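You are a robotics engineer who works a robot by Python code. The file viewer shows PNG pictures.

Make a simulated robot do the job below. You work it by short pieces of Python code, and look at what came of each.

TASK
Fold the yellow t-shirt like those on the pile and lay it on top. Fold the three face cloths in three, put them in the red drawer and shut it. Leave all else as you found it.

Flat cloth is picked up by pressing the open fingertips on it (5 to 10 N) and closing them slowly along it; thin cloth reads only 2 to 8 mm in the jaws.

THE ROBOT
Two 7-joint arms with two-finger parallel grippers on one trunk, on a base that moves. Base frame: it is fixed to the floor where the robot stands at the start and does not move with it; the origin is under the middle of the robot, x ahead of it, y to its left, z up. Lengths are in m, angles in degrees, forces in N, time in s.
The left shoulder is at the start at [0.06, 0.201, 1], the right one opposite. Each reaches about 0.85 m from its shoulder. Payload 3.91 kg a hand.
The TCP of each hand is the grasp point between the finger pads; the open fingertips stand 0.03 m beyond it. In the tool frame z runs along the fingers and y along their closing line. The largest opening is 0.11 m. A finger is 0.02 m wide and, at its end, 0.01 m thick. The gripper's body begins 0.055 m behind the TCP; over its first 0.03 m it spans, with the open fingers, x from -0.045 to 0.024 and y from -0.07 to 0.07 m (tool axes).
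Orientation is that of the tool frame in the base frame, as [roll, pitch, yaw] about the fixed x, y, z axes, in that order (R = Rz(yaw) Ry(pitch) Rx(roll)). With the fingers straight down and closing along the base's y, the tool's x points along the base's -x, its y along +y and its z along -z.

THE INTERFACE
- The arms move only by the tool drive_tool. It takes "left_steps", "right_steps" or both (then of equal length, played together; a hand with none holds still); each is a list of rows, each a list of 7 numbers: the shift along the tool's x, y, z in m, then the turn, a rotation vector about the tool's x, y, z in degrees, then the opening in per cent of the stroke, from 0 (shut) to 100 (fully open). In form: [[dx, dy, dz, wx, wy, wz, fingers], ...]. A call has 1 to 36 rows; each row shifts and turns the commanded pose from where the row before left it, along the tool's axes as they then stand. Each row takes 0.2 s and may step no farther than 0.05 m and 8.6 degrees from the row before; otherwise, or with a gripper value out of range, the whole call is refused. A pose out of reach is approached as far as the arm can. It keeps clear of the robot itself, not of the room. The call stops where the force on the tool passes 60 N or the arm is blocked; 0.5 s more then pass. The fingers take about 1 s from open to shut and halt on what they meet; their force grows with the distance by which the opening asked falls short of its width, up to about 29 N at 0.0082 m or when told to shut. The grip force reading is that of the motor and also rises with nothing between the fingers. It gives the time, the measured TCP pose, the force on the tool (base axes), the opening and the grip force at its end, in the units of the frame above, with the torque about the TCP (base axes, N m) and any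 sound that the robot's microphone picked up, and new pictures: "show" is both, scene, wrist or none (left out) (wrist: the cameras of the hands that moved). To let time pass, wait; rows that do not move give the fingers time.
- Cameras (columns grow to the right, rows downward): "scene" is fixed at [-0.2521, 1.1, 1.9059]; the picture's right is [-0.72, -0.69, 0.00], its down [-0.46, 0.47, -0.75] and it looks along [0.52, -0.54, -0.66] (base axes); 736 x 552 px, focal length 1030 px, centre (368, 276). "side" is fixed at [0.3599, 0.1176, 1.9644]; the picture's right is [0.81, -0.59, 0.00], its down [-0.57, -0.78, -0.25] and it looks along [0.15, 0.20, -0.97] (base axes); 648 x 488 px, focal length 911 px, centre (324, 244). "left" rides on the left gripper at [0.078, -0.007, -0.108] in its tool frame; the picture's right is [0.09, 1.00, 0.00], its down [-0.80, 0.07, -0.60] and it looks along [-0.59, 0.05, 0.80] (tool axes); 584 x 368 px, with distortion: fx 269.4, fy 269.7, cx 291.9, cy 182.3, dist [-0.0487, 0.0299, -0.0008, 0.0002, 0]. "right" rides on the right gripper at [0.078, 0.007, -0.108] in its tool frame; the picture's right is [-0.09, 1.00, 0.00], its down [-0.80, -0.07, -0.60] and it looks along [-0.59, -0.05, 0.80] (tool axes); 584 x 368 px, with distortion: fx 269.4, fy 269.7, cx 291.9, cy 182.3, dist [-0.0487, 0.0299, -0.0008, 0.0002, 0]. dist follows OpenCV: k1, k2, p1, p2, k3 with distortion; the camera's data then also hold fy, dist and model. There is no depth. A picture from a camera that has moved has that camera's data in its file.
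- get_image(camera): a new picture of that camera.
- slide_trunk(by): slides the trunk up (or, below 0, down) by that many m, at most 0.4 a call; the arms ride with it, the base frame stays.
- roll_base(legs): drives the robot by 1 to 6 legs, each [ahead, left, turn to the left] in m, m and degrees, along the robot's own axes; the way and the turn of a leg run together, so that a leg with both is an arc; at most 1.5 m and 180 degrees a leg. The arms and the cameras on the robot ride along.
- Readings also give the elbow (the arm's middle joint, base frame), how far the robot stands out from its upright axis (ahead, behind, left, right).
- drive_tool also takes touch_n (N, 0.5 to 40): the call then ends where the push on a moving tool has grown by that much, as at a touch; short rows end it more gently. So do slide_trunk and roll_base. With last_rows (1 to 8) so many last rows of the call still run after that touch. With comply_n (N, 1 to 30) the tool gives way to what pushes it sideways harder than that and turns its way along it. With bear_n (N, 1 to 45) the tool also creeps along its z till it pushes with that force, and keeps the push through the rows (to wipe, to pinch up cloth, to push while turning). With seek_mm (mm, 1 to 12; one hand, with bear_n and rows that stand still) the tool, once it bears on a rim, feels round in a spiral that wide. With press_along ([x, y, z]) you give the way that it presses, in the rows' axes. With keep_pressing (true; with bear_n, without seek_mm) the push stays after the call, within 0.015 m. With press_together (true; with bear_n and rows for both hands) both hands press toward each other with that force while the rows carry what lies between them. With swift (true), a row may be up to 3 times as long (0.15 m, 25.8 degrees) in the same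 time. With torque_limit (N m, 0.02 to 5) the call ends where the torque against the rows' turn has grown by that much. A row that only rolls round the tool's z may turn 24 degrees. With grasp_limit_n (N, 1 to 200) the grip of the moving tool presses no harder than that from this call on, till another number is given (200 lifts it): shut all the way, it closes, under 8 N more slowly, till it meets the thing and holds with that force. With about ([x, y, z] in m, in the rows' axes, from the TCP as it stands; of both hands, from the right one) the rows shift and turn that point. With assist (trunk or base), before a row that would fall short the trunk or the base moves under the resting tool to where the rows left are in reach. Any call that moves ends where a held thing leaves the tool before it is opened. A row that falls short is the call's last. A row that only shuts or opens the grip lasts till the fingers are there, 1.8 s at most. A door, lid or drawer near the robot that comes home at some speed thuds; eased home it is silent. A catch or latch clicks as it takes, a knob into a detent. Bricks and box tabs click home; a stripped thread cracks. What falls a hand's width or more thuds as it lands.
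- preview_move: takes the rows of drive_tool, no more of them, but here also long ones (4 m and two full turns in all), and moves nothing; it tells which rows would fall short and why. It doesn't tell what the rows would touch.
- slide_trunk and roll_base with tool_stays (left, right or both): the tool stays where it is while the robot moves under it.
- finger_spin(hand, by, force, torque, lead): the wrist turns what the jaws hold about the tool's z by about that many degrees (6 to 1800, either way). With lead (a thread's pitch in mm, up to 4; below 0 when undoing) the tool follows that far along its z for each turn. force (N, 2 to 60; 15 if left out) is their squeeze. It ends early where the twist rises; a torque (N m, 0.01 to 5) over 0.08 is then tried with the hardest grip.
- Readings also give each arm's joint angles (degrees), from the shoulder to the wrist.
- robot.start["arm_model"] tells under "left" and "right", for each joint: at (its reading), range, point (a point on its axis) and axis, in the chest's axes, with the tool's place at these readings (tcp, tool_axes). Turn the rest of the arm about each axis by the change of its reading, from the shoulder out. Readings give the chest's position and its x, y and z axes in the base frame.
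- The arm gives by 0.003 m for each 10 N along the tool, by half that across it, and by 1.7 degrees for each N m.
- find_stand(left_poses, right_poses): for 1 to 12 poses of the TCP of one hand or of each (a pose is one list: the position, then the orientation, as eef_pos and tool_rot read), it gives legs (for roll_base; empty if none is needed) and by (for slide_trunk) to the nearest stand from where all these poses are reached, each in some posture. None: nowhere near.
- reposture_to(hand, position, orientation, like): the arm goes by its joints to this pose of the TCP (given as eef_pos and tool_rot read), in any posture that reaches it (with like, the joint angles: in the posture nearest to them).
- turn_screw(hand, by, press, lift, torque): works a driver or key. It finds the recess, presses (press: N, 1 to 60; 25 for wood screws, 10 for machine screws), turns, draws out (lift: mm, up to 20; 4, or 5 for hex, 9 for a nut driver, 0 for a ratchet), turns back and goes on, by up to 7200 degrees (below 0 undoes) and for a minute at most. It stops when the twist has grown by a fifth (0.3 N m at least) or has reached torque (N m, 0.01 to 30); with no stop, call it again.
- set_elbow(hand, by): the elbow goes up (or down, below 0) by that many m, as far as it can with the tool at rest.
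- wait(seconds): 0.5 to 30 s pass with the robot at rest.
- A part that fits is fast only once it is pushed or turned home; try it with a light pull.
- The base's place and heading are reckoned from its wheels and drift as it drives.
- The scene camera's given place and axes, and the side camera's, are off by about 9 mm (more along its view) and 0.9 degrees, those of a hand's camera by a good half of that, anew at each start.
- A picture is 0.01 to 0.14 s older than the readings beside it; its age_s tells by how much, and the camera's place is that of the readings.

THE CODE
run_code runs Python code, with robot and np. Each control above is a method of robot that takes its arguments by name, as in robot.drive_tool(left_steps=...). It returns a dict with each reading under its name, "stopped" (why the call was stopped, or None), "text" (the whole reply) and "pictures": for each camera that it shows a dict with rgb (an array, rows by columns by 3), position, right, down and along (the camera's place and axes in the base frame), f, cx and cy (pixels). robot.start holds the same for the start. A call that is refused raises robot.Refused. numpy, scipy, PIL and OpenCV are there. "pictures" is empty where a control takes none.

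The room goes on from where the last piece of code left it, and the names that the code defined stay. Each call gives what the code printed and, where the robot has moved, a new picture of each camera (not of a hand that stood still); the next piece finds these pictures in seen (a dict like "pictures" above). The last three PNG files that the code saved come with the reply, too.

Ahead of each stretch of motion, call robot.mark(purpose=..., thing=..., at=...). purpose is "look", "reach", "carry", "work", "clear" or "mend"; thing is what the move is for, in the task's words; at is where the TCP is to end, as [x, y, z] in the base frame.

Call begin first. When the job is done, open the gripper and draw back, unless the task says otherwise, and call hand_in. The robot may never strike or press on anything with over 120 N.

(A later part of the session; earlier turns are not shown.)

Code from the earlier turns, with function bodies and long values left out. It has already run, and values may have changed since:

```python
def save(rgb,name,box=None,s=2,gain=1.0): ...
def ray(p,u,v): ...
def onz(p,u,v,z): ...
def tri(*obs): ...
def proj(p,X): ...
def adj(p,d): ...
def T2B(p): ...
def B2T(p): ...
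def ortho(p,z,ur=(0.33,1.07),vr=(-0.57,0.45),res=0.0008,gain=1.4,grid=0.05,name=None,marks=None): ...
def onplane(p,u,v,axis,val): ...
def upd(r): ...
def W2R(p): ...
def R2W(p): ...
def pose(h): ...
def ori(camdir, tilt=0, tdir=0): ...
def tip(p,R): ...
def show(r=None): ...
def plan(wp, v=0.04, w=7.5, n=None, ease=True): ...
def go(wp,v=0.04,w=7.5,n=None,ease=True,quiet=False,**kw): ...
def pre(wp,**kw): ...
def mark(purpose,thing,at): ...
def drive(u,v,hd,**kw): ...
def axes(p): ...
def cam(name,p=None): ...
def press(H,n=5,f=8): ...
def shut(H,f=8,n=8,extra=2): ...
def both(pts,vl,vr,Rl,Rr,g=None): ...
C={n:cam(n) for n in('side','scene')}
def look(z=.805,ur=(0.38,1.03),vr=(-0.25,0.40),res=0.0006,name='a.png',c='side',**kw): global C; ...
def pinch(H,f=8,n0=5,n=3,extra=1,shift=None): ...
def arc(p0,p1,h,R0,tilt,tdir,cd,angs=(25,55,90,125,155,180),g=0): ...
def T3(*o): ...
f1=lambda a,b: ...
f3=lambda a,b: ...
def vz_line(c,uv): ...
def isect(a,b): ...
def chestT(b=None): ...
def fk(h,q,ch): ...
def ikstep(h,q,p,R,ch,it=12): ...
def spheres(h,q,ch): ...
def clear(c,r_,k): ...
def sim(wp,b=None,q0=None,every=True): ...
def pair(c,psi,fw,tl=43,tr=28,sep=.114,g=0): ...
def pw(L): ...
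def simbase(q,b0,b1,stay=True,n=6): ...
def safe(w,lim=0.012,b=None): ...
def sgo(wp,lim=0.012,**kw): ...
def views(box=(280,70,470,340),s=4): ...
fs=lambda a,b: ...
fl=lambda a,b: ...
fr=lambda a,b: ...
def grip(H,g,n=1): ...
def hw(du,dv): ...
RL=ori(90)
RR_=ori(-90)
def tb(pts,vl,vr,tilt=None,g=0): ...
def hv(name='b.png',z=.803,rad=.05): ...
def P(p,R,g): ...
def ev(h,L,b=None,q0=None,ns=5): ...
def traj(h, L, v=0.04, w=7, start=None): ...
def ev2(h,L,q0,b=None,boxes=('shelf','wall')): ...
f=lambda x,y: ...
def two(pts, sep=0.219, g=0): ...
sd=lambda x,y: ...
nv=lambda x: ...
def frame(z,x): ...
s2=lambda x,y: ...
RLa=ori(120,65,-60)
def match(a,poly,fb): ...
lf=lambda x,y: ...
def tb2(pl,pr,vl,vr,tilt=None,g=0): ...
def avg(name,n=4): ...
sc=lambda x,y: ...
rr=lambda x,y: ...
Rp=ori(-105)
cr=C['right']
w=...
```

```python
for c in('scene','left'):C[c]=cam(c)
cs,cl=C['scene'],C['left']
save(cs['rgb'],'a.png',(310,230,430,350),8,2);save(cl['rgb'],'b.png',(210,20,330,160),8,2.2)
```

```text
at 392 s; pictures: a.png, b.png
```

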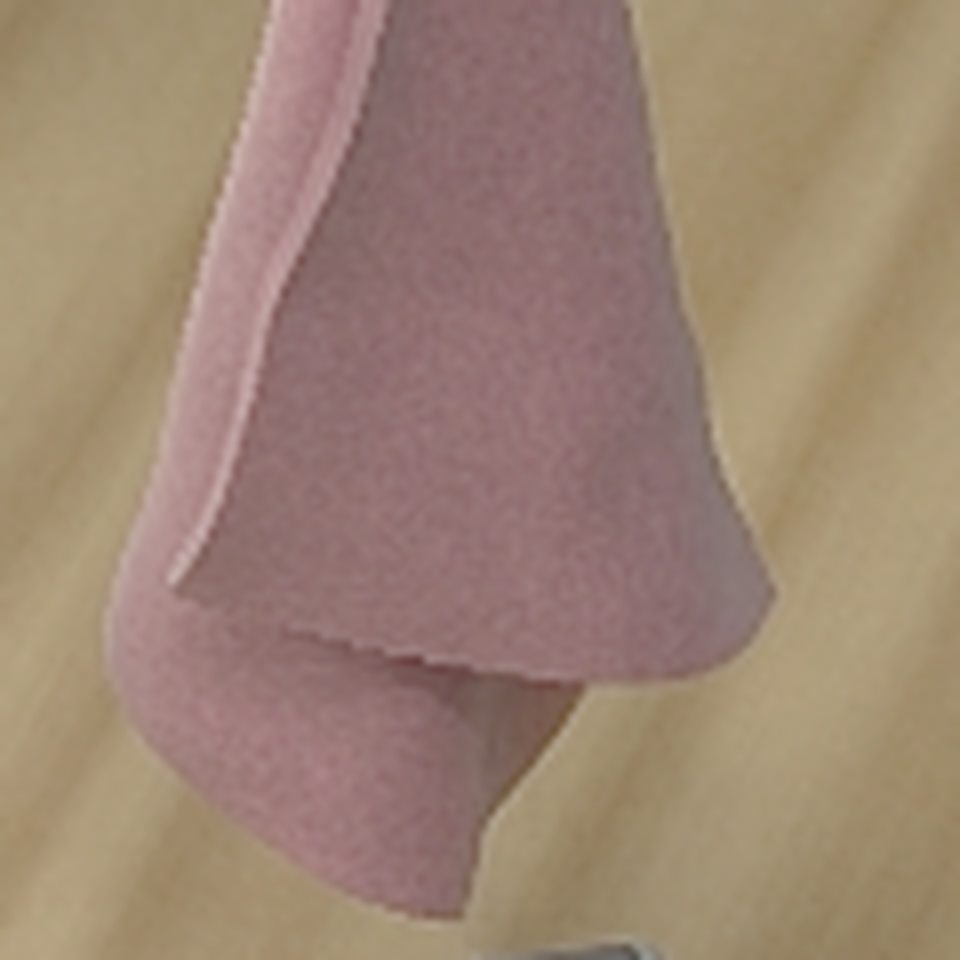

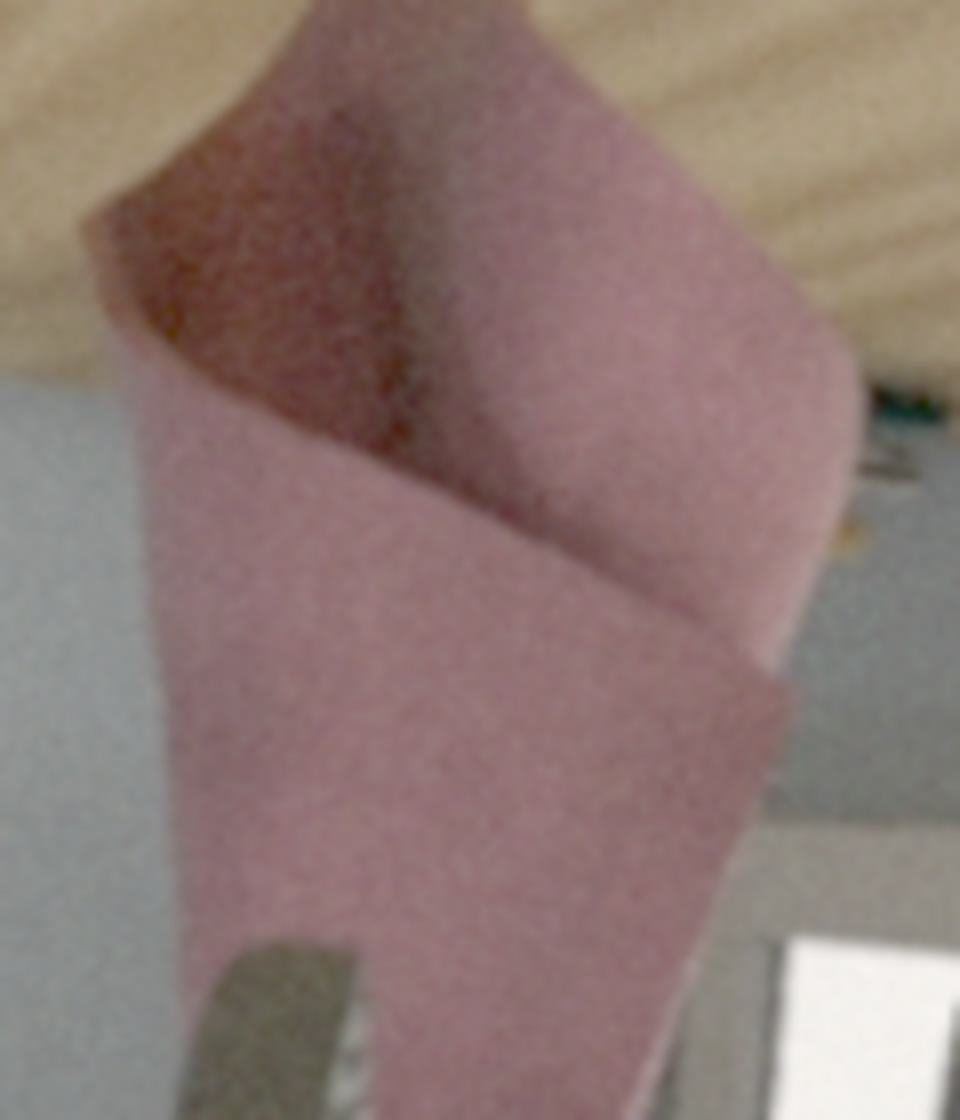

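```python
sc=lambda x,y:(cs,310+x/8,230+y/8);lf=lambda x,y:(cl,210+x/8,20+y/8)
c2=T3(sc(173,583),lf(795,690));print('corner',c2);print('fold',T3(sc(775,595),lf(85,230)))
for s in[(250,615),(330,640),(450,665),(600,683)]:print('bottom hem',match(sc(*s),[(795,690),(700,620),(560,550),(400,470),(230,390),(120,320),(85,230)],lf))
for s in[(215,510),(245,400),(275,290)]:print('top hem',match(sc(*s),[(795,690),(760,810),(700,950),(630,1120)],lf))
print('inner',T3(sc(108,650),lf(862,400)))
```

```text
corner (array([0.6313, 0.1599, 0.9593]), [0.0017, 0.0017])
fold (array([0.5546, 0.0679, 0.8976]), [0.0005, 0.0005])
bottom hem (array([0.6188, 0.161 , 0.9558]), array([741., 651.]))
bottom hem (array([0.6062, 0.1564, 0.9497]), array([648., 594.]))
bottom hem (array([0.5876, 0.1487, 0.9426]), array([506., 523.]))
bottom hem (array([0.5653, 0.135 , 0.9329]), array([314., 430.]))
top hem (array([0.6247, 0.1602, 0.9774]), array([758., 814.]))
top hem (array([0.6211, 0.1536, 0.9975]), array([699., 952.]))
top hem (array([0.6174, 0.1476, 1.0176]), array([ 644., 1086.]))
inner (array([0.6564, 0.1336, 0.9125]), [0.0009, 0.0009])
at 392 s; pictures: none, as the robot has not moved
```

```python
Rl=ori(95,70,-85)
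w={'right':[P([.60,.09,1.17],ori(-25),0)],'left':[P([.535,.235,.99],Rl,35)]}
sim(w)
mark('reach','pink face cloth',[.54,.16,.975])
sgo(w,v=.03,w=5)
```

```text
0 err 0.000 {} ('r', [-25, 39, 9, 44, -24, 107, -127], [0.34, -0.05, 1.32]) ('l', [-5, 32, -22, 107, 65, 74, -139], [0.32, 0.44, 1.31])
model clearance >0.07
stopped: None | t 395.8
left tcp [0.5327 0.263  1.0007] tip [0.5353 0.2349 0.9905] x [-0.03  0.34 -0.94] z [ 0.08 -0.94 -0.34] gap 0.0384 F [-0.2 -0.5 -2.2] q [-6.5, 32.0, -23.6, 107.1, 65.9, 74.3, -139.3] elb [0.32 0.44 1.31]
right tcp [0.5992 0.0893 1.2004] tip [0.5992 0.0894 1.1704] x [ 0.91 -0.42  0.  ] z [ 0.  0. -1.] gap 0.0027 F [-0.1  0.  -0.5] q [-24.5, 38.4, 10.1, 45.3, -24.0, 106.5, -126.9] elb [ 0.33 -0.05  1.32]
base [0.0812 0.1527] 0.3 chest z 1.0381 out [0.61, 0.29, 0.35, 0.29]
at 396 s; pictures: scene, right, left, side
```

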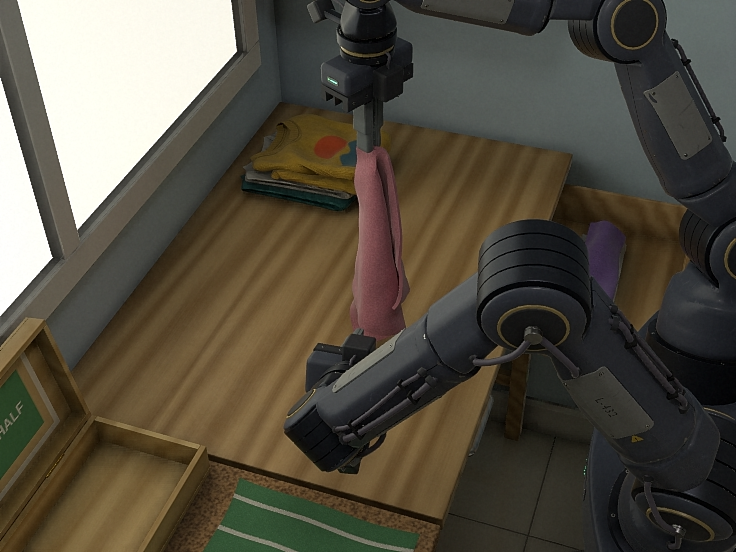

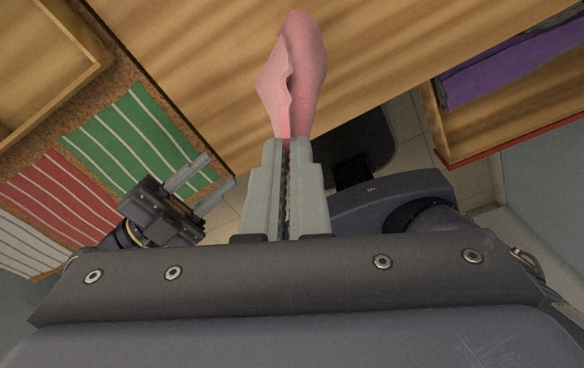

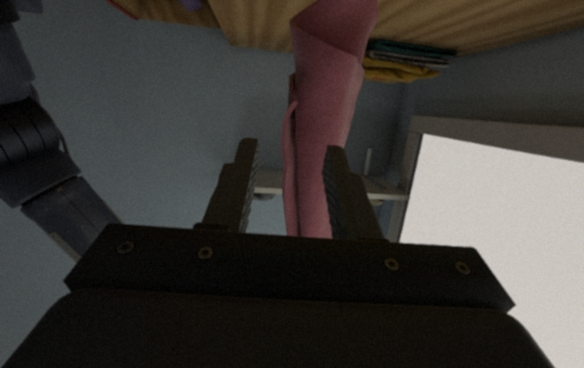

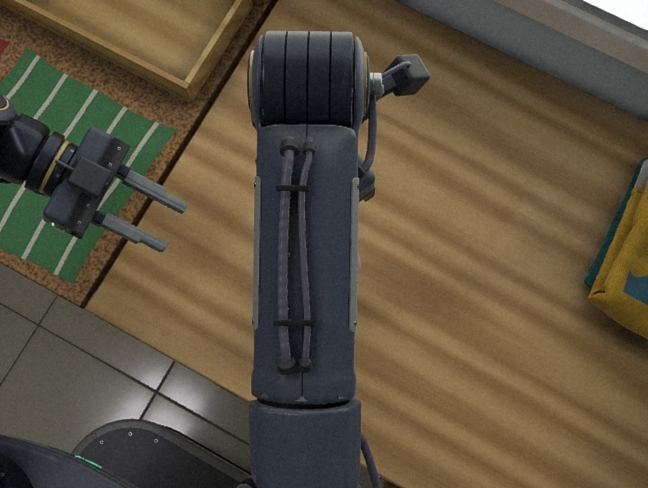

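```python
for c in('scene','left'):C[c]=cam(c)
cs,cl=C['scene'],C['left']
save(cs['rgb'],'a.png',(310,230,450,370),7,2);save(cl['rgb'],'b.png',(210,20,390,200),5.5,2.2)
```

```text
at 396 s; pictures: a.png, b.png
```

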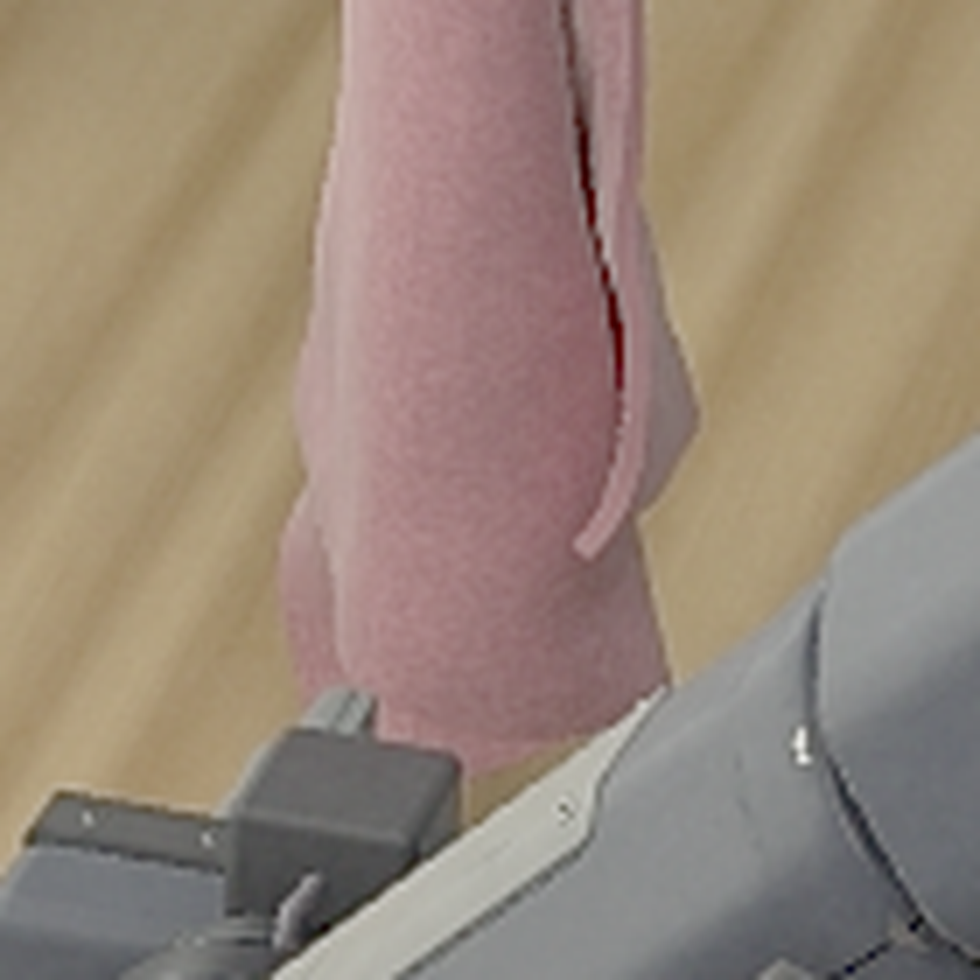

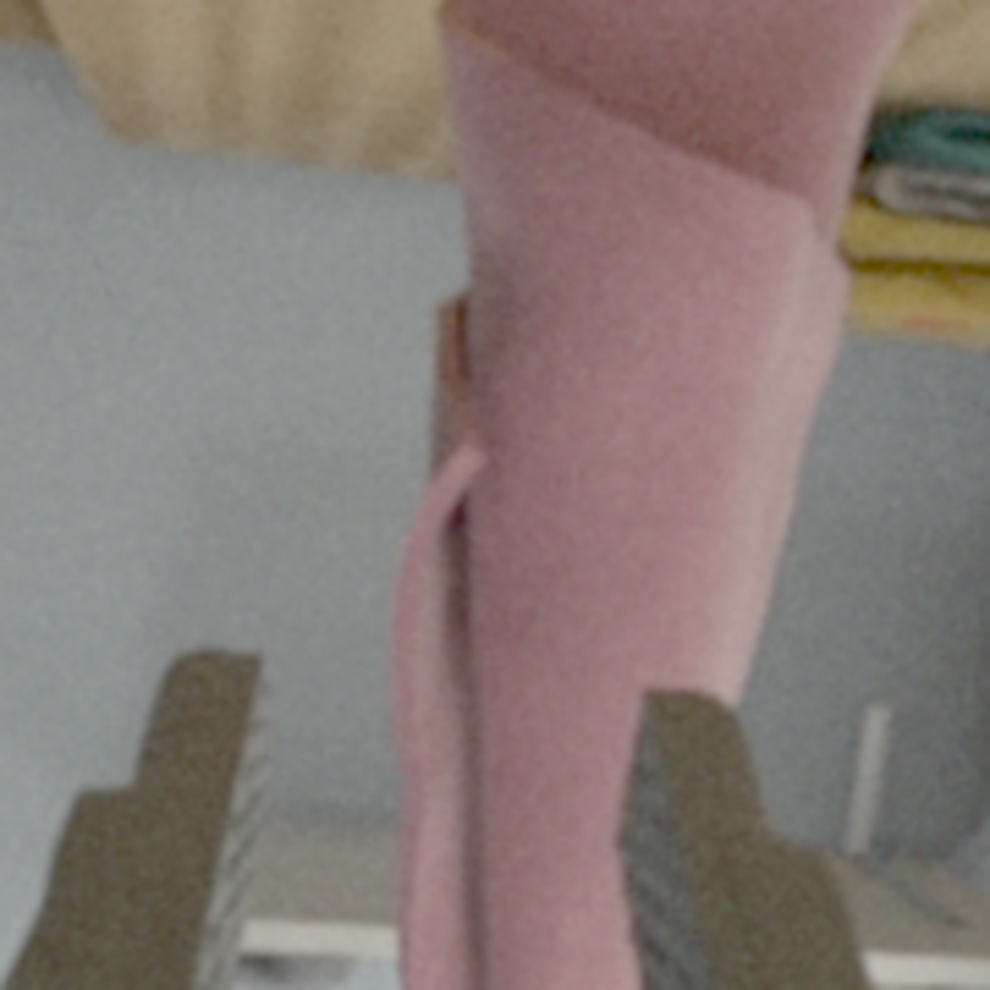

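```python
sc=lambda x,y:(cs,310+x/7,230+y/7);lf=lambda x,y:(cl,210+x/5.5,20+y/5.5)
c2=T3(sc(582,552),lf(478,452));print('corner',c2)
print('flap fold',T3(sc(698,420),lf(445,303)))
print('inner a',T3(sc(668,690),lf(443,20)),'inner b',T3(sc(345,680),lf(812,205)))
for s in[(600,730),(520,755),(460,772)]:print('inner hem',match(sc(*s),[(443,20),(600,105),(812,205)],lf))
for s in[(615,500),(635,420),(632,300)]:print('top hem',match(sc(*s),[(478,452),(430,520),(403,600),(403,750),(408,980)],lf))
```

```text
corner (array([0.5485, 0.1484, 0.9618]), [0.0007, 0.0007])
flap fold (array([0.5488, 0.075 , 0.9331]), [0.0003, 0.0003])
inner a (array([0.5419, 0.1102, 0.8912]), [0.0017, 0.0017]) inner b (array([0.5949, 0.1564, 0.9208]), [0.0004, 0.0004])
inner hem (array([0.5499, 0.1346, 0.9011]), array([515.,  59.]))
inner hem (array([0.5595, 0.1552, 0.9104]), array([595., 102.]))
inner hem (array([0.5671, 0.1692, 0.9165]), array([664., 135.]))
top hem (array([0.5461, 0.1378, 0.967 ]), array([456., 483.]))
top hem (array([0.5499, 0.1138, 0.966 ]), array([461., 476.]))
top hem (array([0.5414, 0.1425, 1.0231]), array([404., 813.]))
at 396 s; pictures: none, as the robot has not moved
```

```python
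Rl=ori(90,70,-90);zl=Rl.apply([0,0,1]);tl_=np.array([.542,.128,.9655])
mark('reach','pink face cloth',list(tip(tl_,Rl)))
sgo({'left':[P(tl_-.036*zl,Rl,24)]},v=.02,w=5,quiet=True)
for c in('scene','left'):C[c]=cam(c)
cs,cl=C['scene'],C['left']
save(cs['rgb'],'a.png',(330,250,450,370),8,2);save(cl['rgb'],'b.png',(220,60,370,210),6.5,2.2)
```

```text
model clearance >0.07
at 398 s; pictures: scene, left, side, a.png, b.png
```

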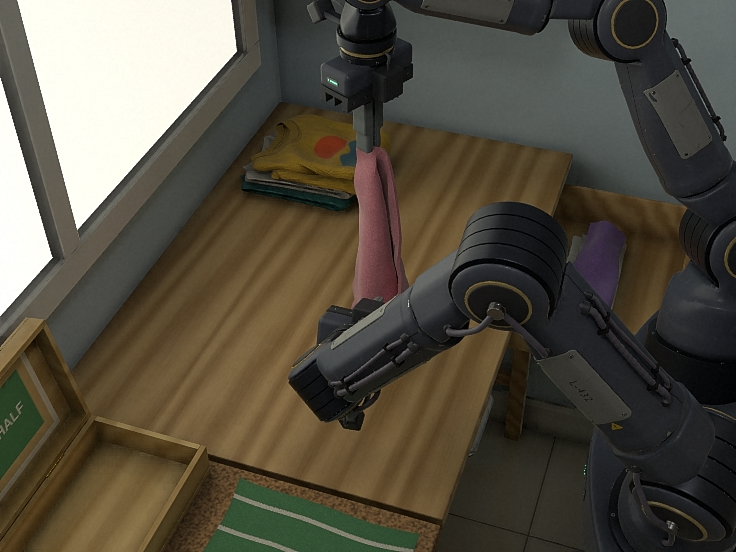

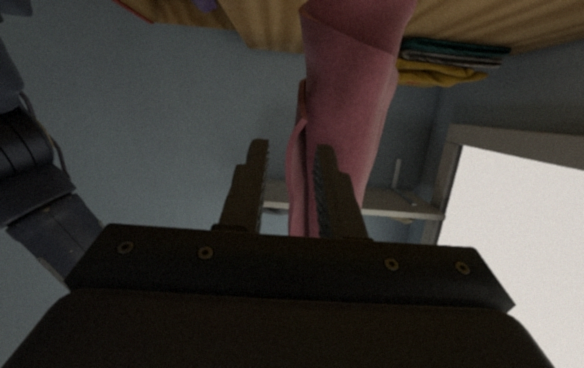

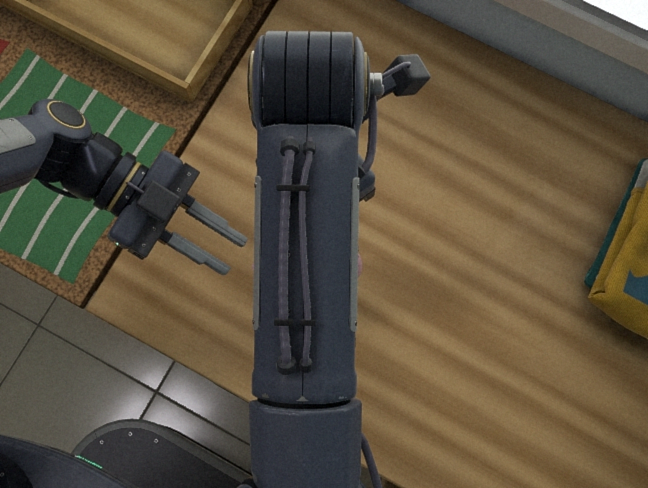

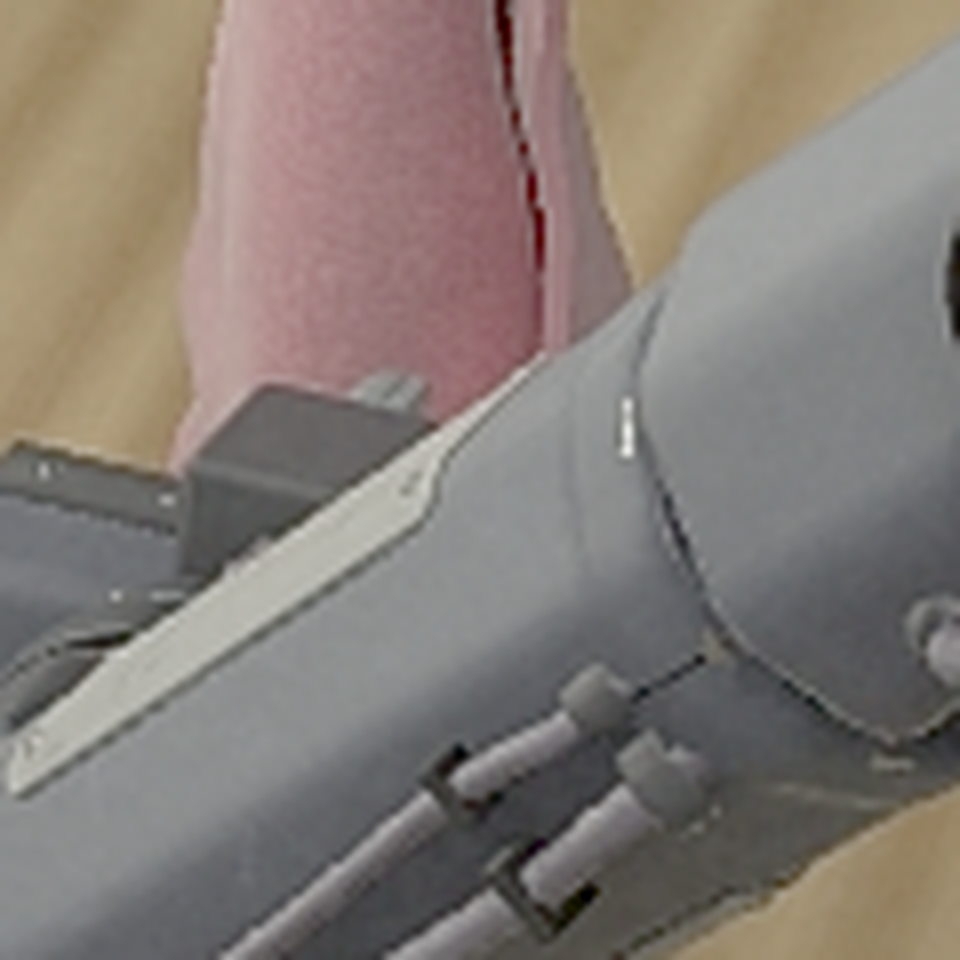

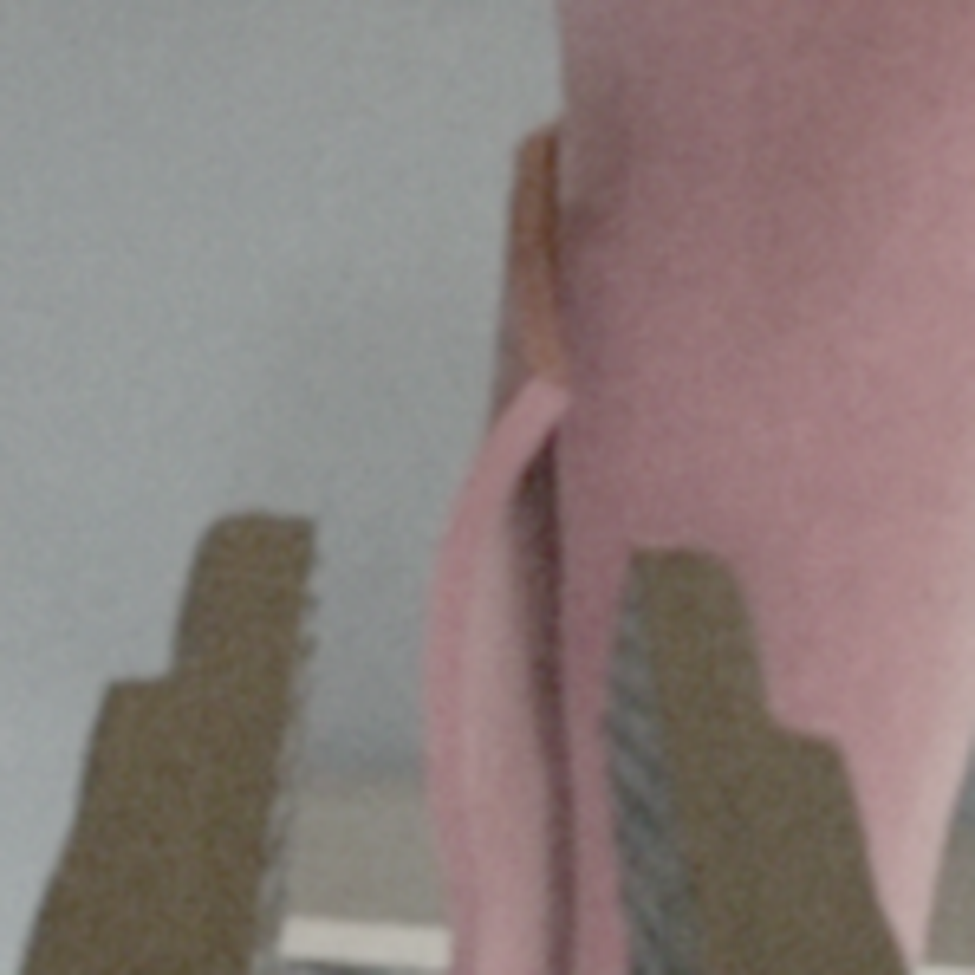

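```python
X=onplane(cl,305.7,120,1,.1484);print(X)
tl_=np.array([X[0]-.006,.127,X[2]+.003]);print(tl_)
sgo({'left':[P(tl_,Rl,24)]},v=.009,quiet=True)
C['left']=cam('left');save(C['left']['rgb'],'b.png',(220,60,370,210),6.5,2.4)
```

```text
[0.5495 0.1484 0.9599]
[0.5435 0.127  0.9629]
model clearance >0.07
at 400 s; pictures: scene, left, side, b.png
```

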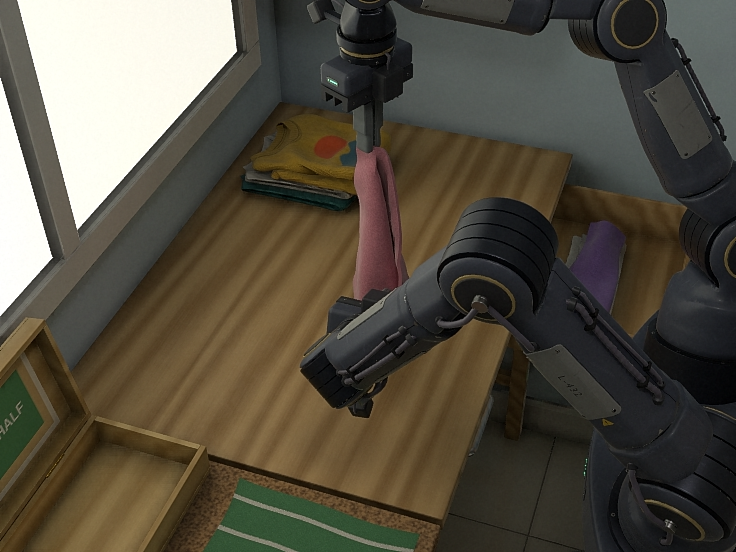

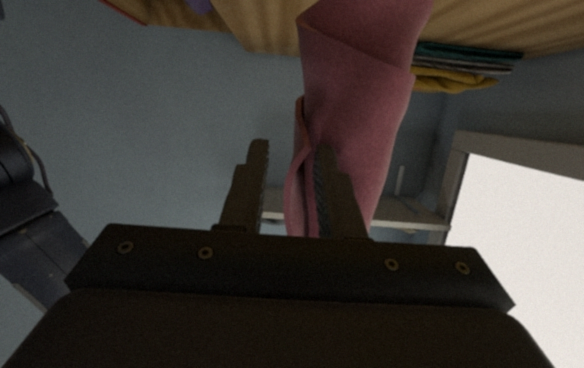

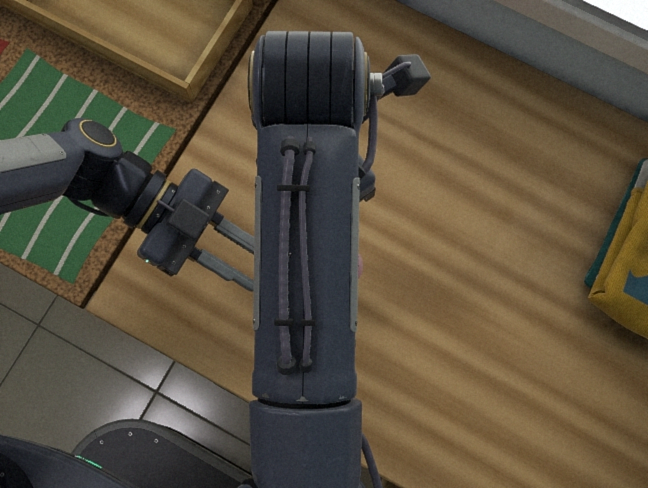

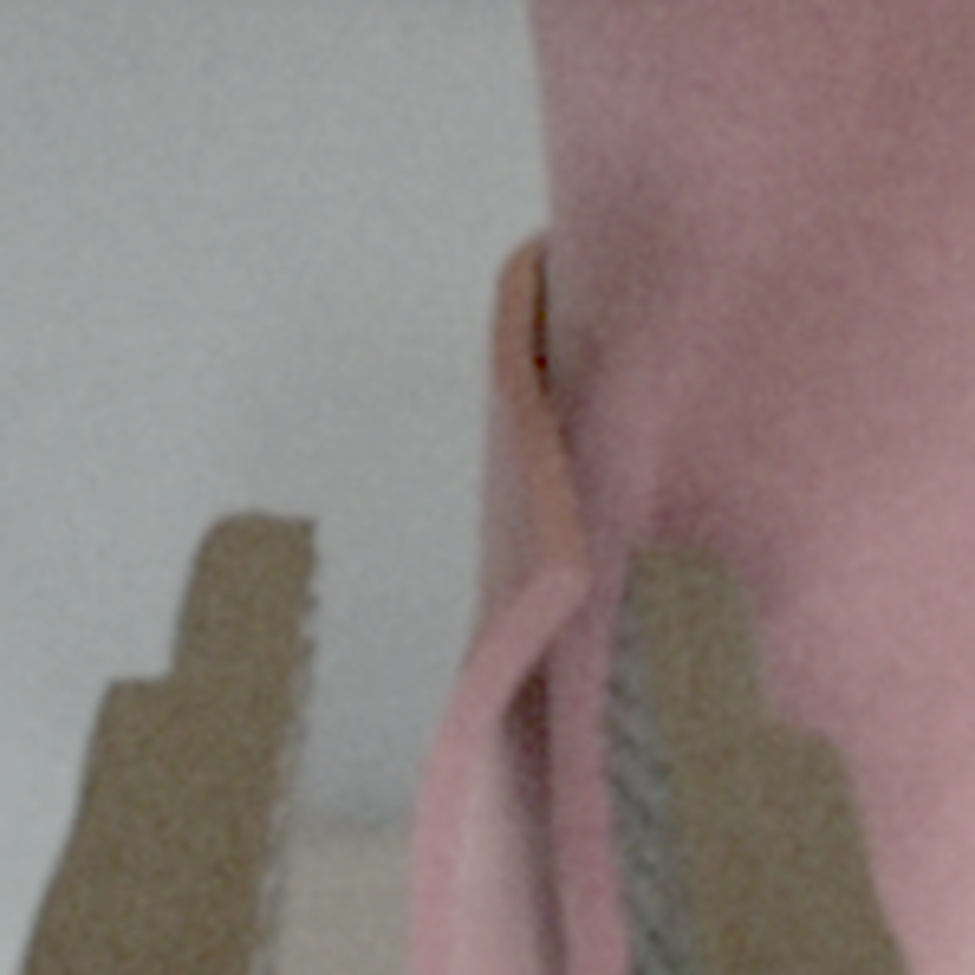

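```python
grip(['left'],0)
C['left']=cam('left');save(C['left']['rgb'],'b.png',(220,60,370,210),6.5,2.4)
```

```text
gaps 0.0025 0.0027 grip 29.0 29.3 None
at 401 s; pictures: scene, left, side, b.png
```

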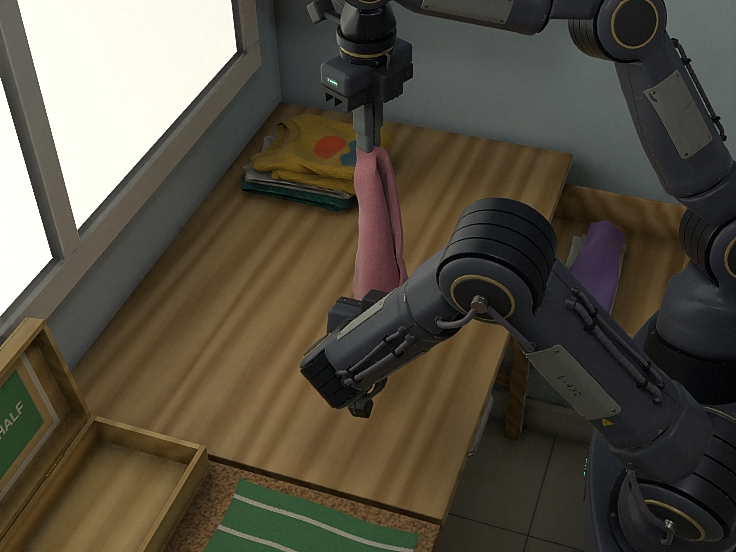

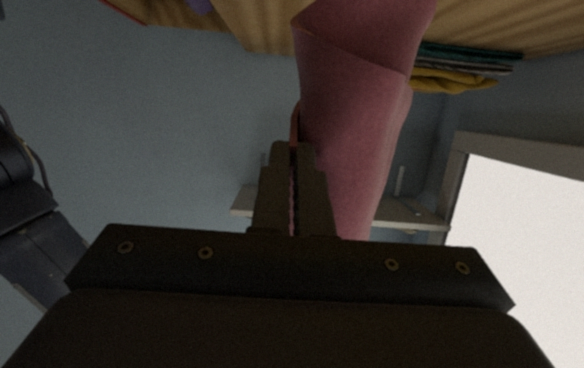

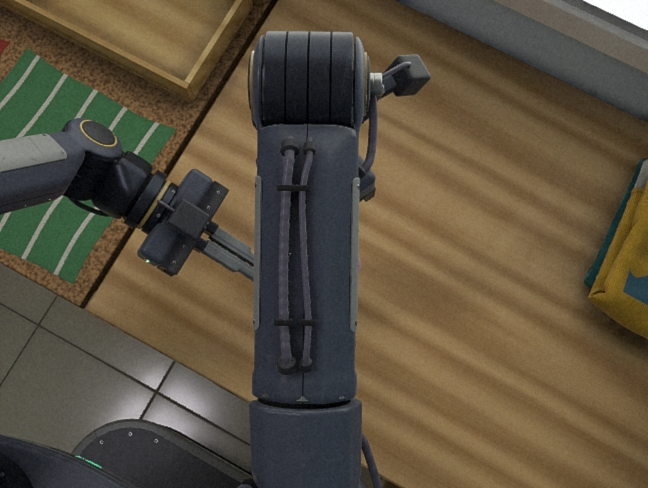

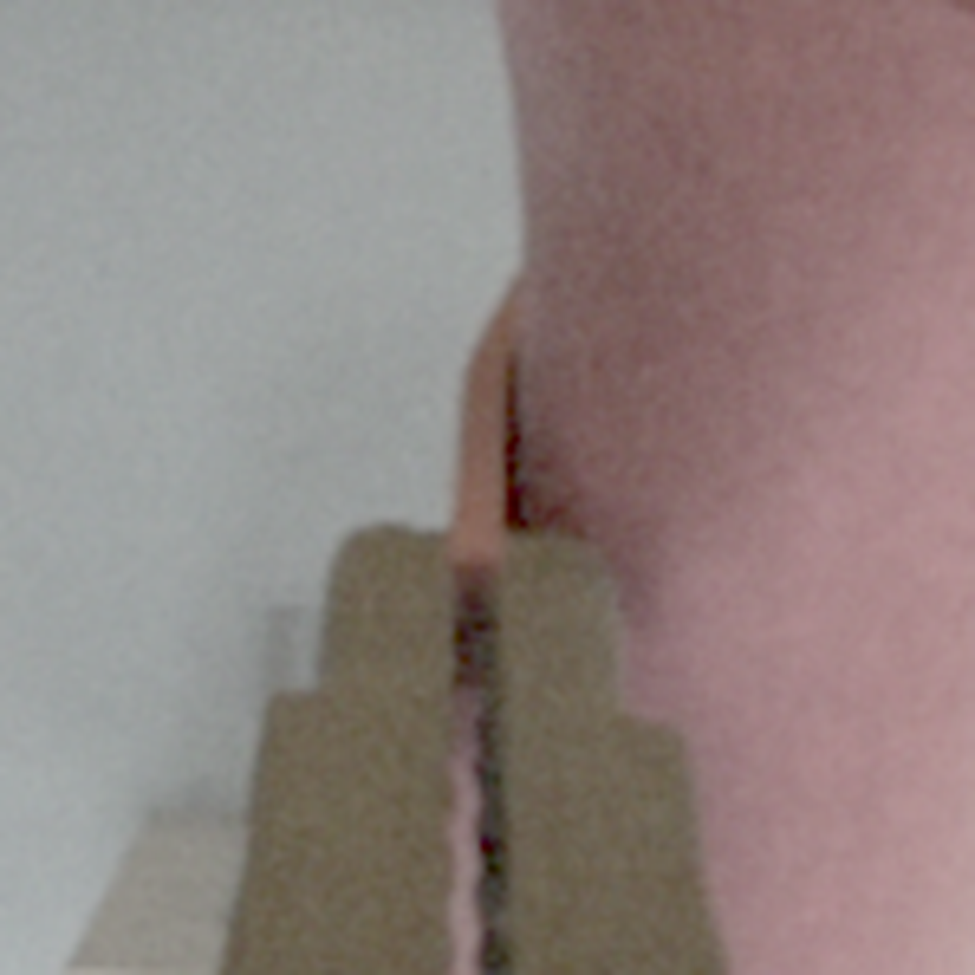

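```python
w={'left':[P([.54,.20,.987],ori(90,58,-90),0),P([.505,.255,1.04],ori(90,30,-90),0),P([.47,.27,1.08],RL,0)],
   'right':[P([.575,.085,1.16],ori(-50),0),P([.52,.066,1.122],ori(-75),0),P([.47,.052,1.08],RR_,0)]}
mark('work','pink face cloth',[.47,.16,1.11])
sgo(w,v=.02,w=6)
views((300,100,600,500),2.6)
```

```text
model clearance >0.07
stopped: None | t 405.5
left tcp [0.4698 0.2697 1.1103] tip [0.4699 0.2697 1.0803] x [-0.  1. -0.] z [ 0. -0. -1.] gap 0.0025 F [ 0.5 -0.2 -0.3] q [-60.9, 16.3, -39.9, 95.2, -8.3, 79.5, -66.6] elb [0.19 0.39 1.37]
right tcp [0.4697 0.0515 1.1102] tip [0.4697 0.0514 1.0802] x [ 0. -1.  0.] z [ 0. -0. -1.] gap 0.0027 F [-0.3  0.   0. ] q [-29.1, 13.7, 0.4, 95.1, -17.7, 81.8, -56.2] elb [ 0.21 -0.12  1.36]
base [0.0812 0.1527] 0.3 chest z 1.0383 out [0.45, 0.29, 0.3, 0.35]
at 407 s; pictures: scene, right, left, side, a.png, b.png, c.png
```

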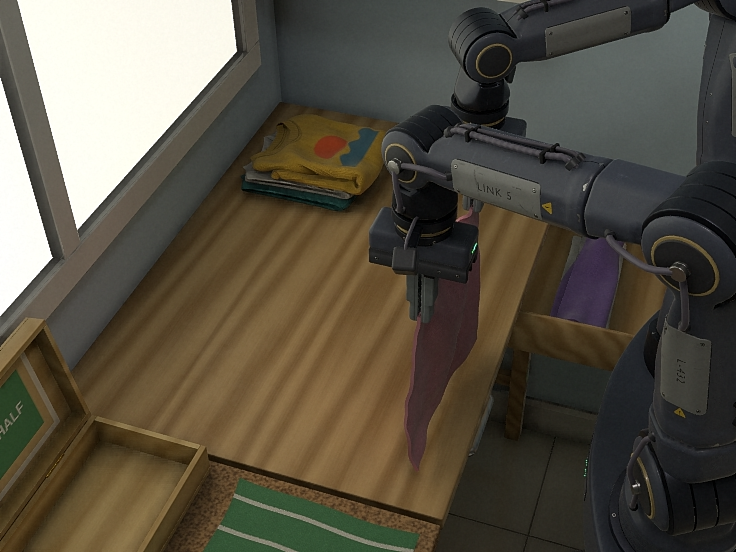

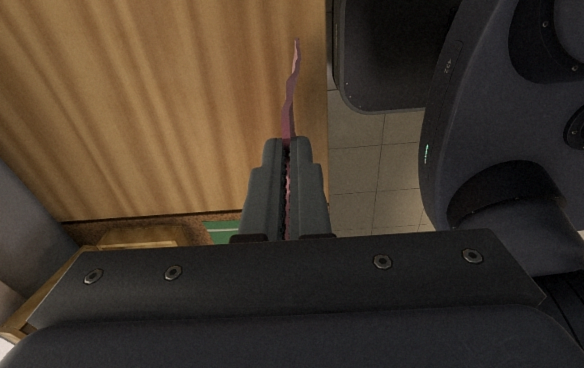

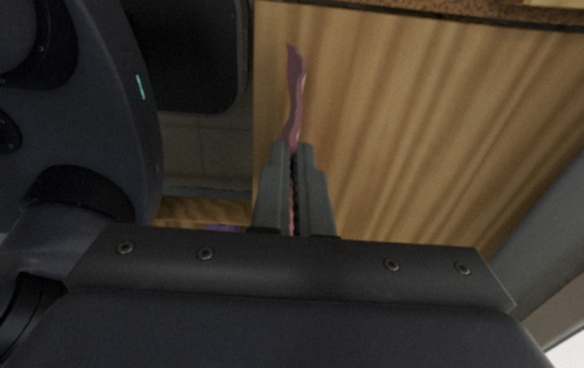

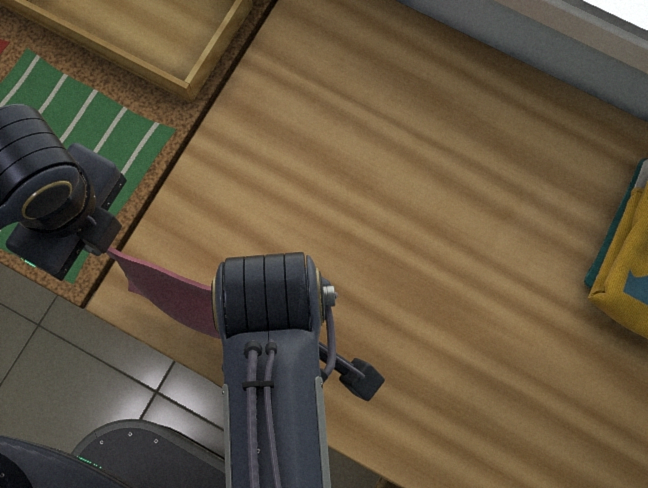

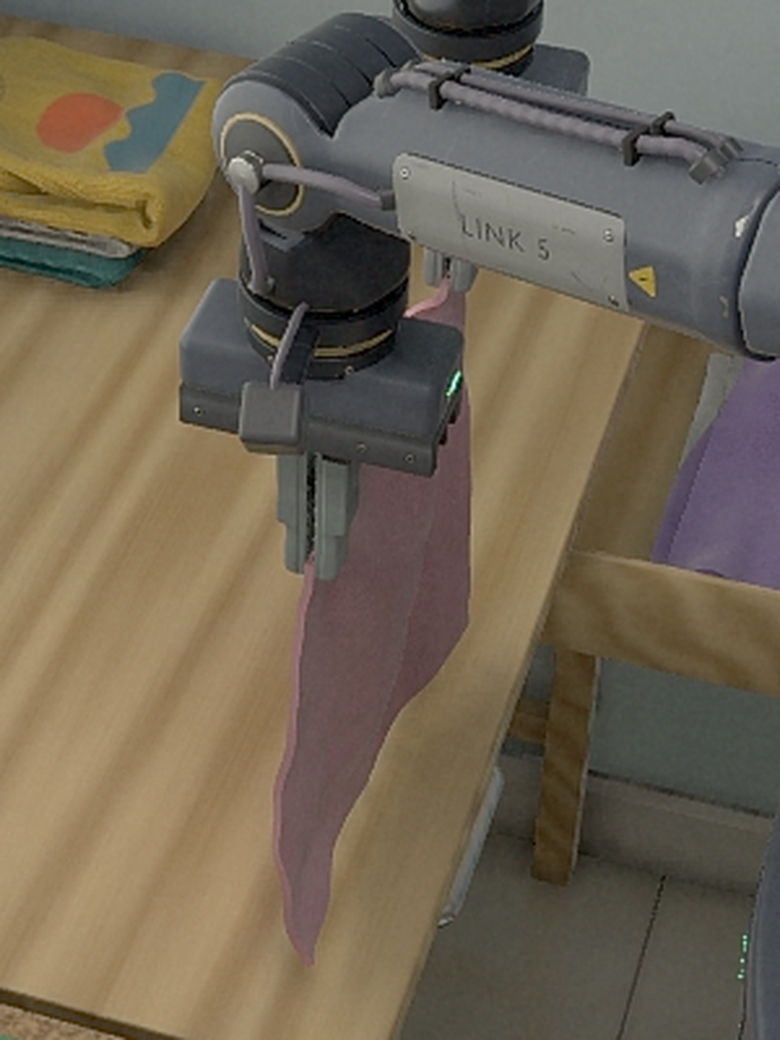

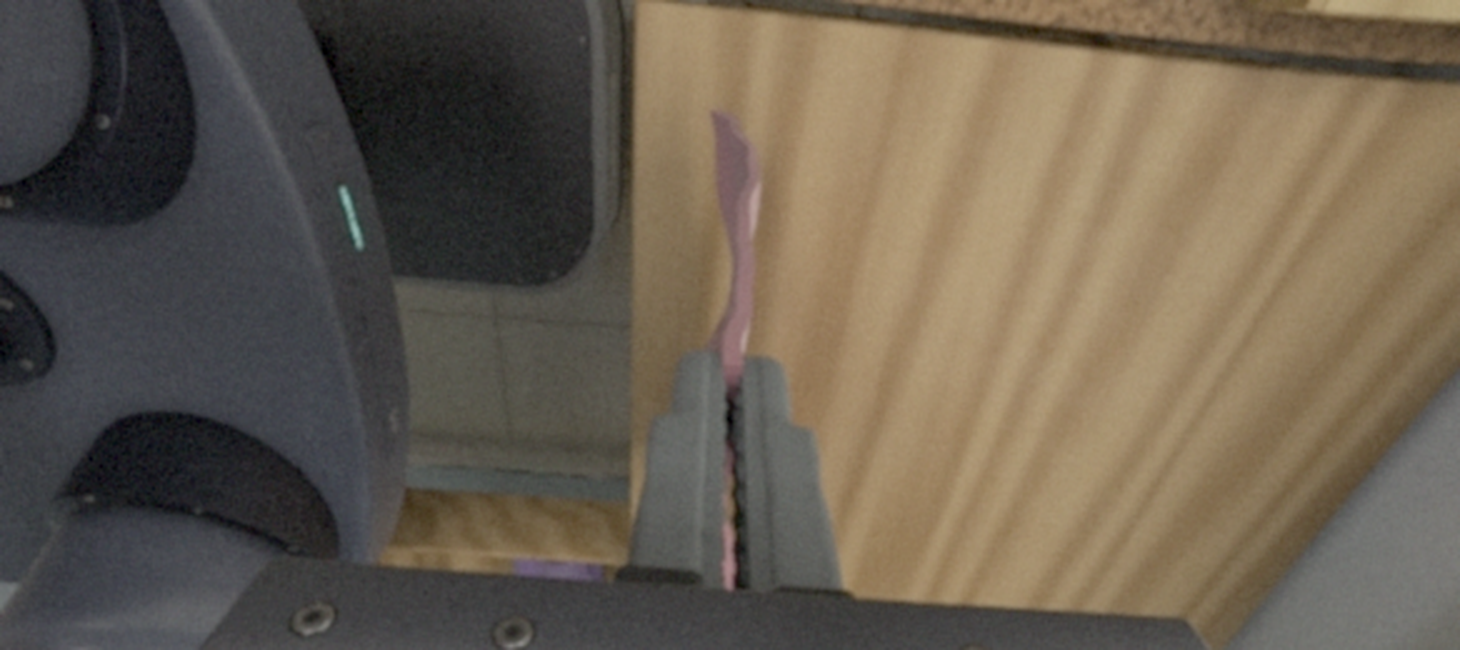

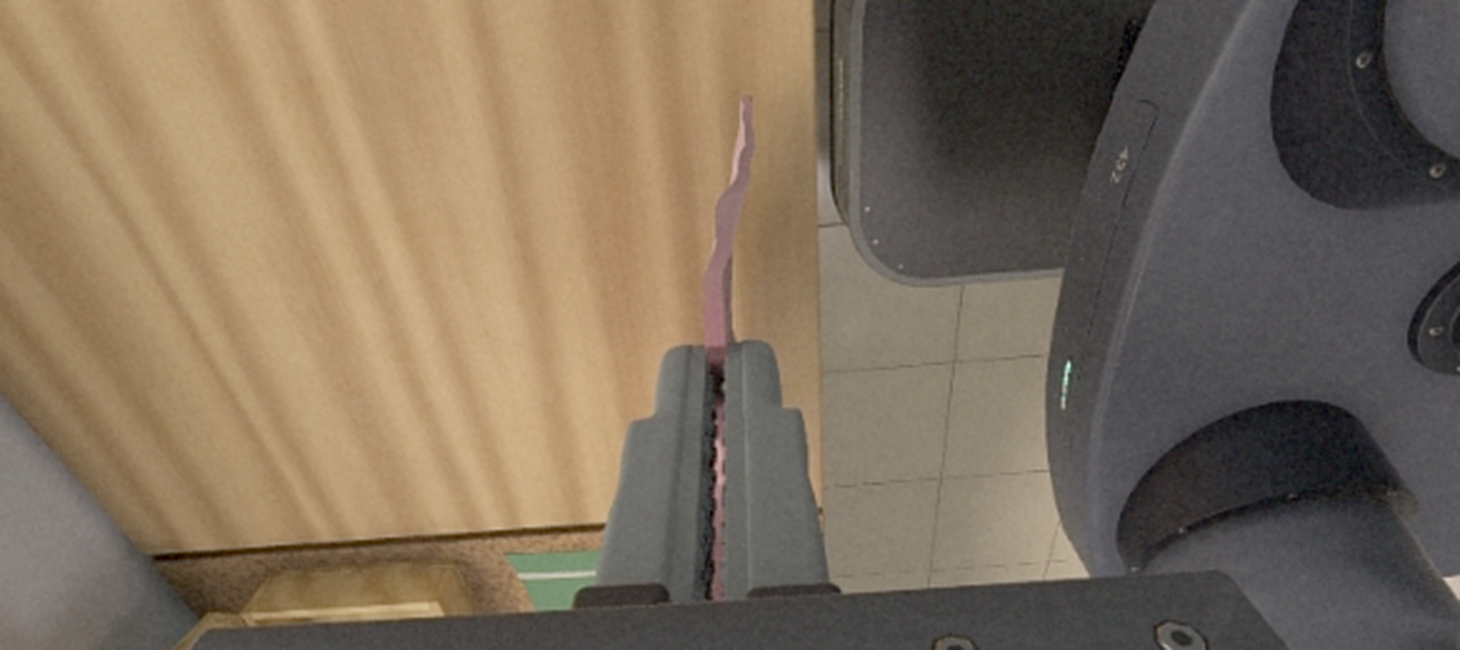

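```python
a_=T3((C['scene'],419.2,471.2),(C['left'],286,45));b_=T3((C['scene'],480,341),(C['right'],298,38.5));print(a_,b_)
Ll_=1.0803-a_[0][2];Lr_=1.0802-b_[0][2];print(Ll_,Lr_)
Ll_=float(np.clip(Ll_,.245,.26));Lr_=float(np.clip(Lr_,.245,.26))
def lay(L):
    d=L-.247
    return [(.48,1.048+d),(.552,.993+.8*d),(.668+.6*d,.882+.4*d),(.73+d,.818)]
w=tb2(lay(Ll_),lay(Lr_),.273,.049)
mark('work','pink face cloth',[.735,.16,.85])
sgo(w,v=.02)
look(.805,(0.40,0.85),(-0.05,0.36),0.0005)
C['left']=cam('left');C['right']=cam('right')
save(C['left']['rgb'],'b.png',(0,0,584,260),2,1.6);save(C['right']['rgb'],'c.png',(0,0,584,260),2,1.6)
```

```text
(array([0.4633, 0.2854, 0.817 ]), [0.0034, 0.0034]) (array([0.4552, 0.0315, 0.8214]), [0.003, 0.003])
0.2632884743158259 0.2587624285029354
model clearance >0.07
stopped: None | t 411.4
left tcp [0.743  0.2741 0.8483] tip [0.743  0.274  0.8183] x [-0.  1. -0.] z [ 0. -0. -1.] gap 0.0025 F [ 0.2 -0.3  0. ] q [-18.2, 73.4, -29.7, 42.6, 9.2, 69.5, -85.4] elb [0.45 0.3  1.16]
right tcp [0.7431 0.0495 0.8487] tip [0.7431 0.0494 0.8187] x [ 0. -1.  0.] z [ 0. -0. -1.] gap 0.0027 F [-0.3 -0.3  0.1] q [-10.0, 71.1, -3.6, 42.4, -17.5, 70.4, -74.6] elb [ 0.46 -0.03  1.16]
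base [0.0812 0.1527] 0.3 chest z 1.0382 out [0.72, 0.29, 0.29, 0.29]
at 412 s; pictures: scene, right, left, side, a.png, b.png, c.png
```

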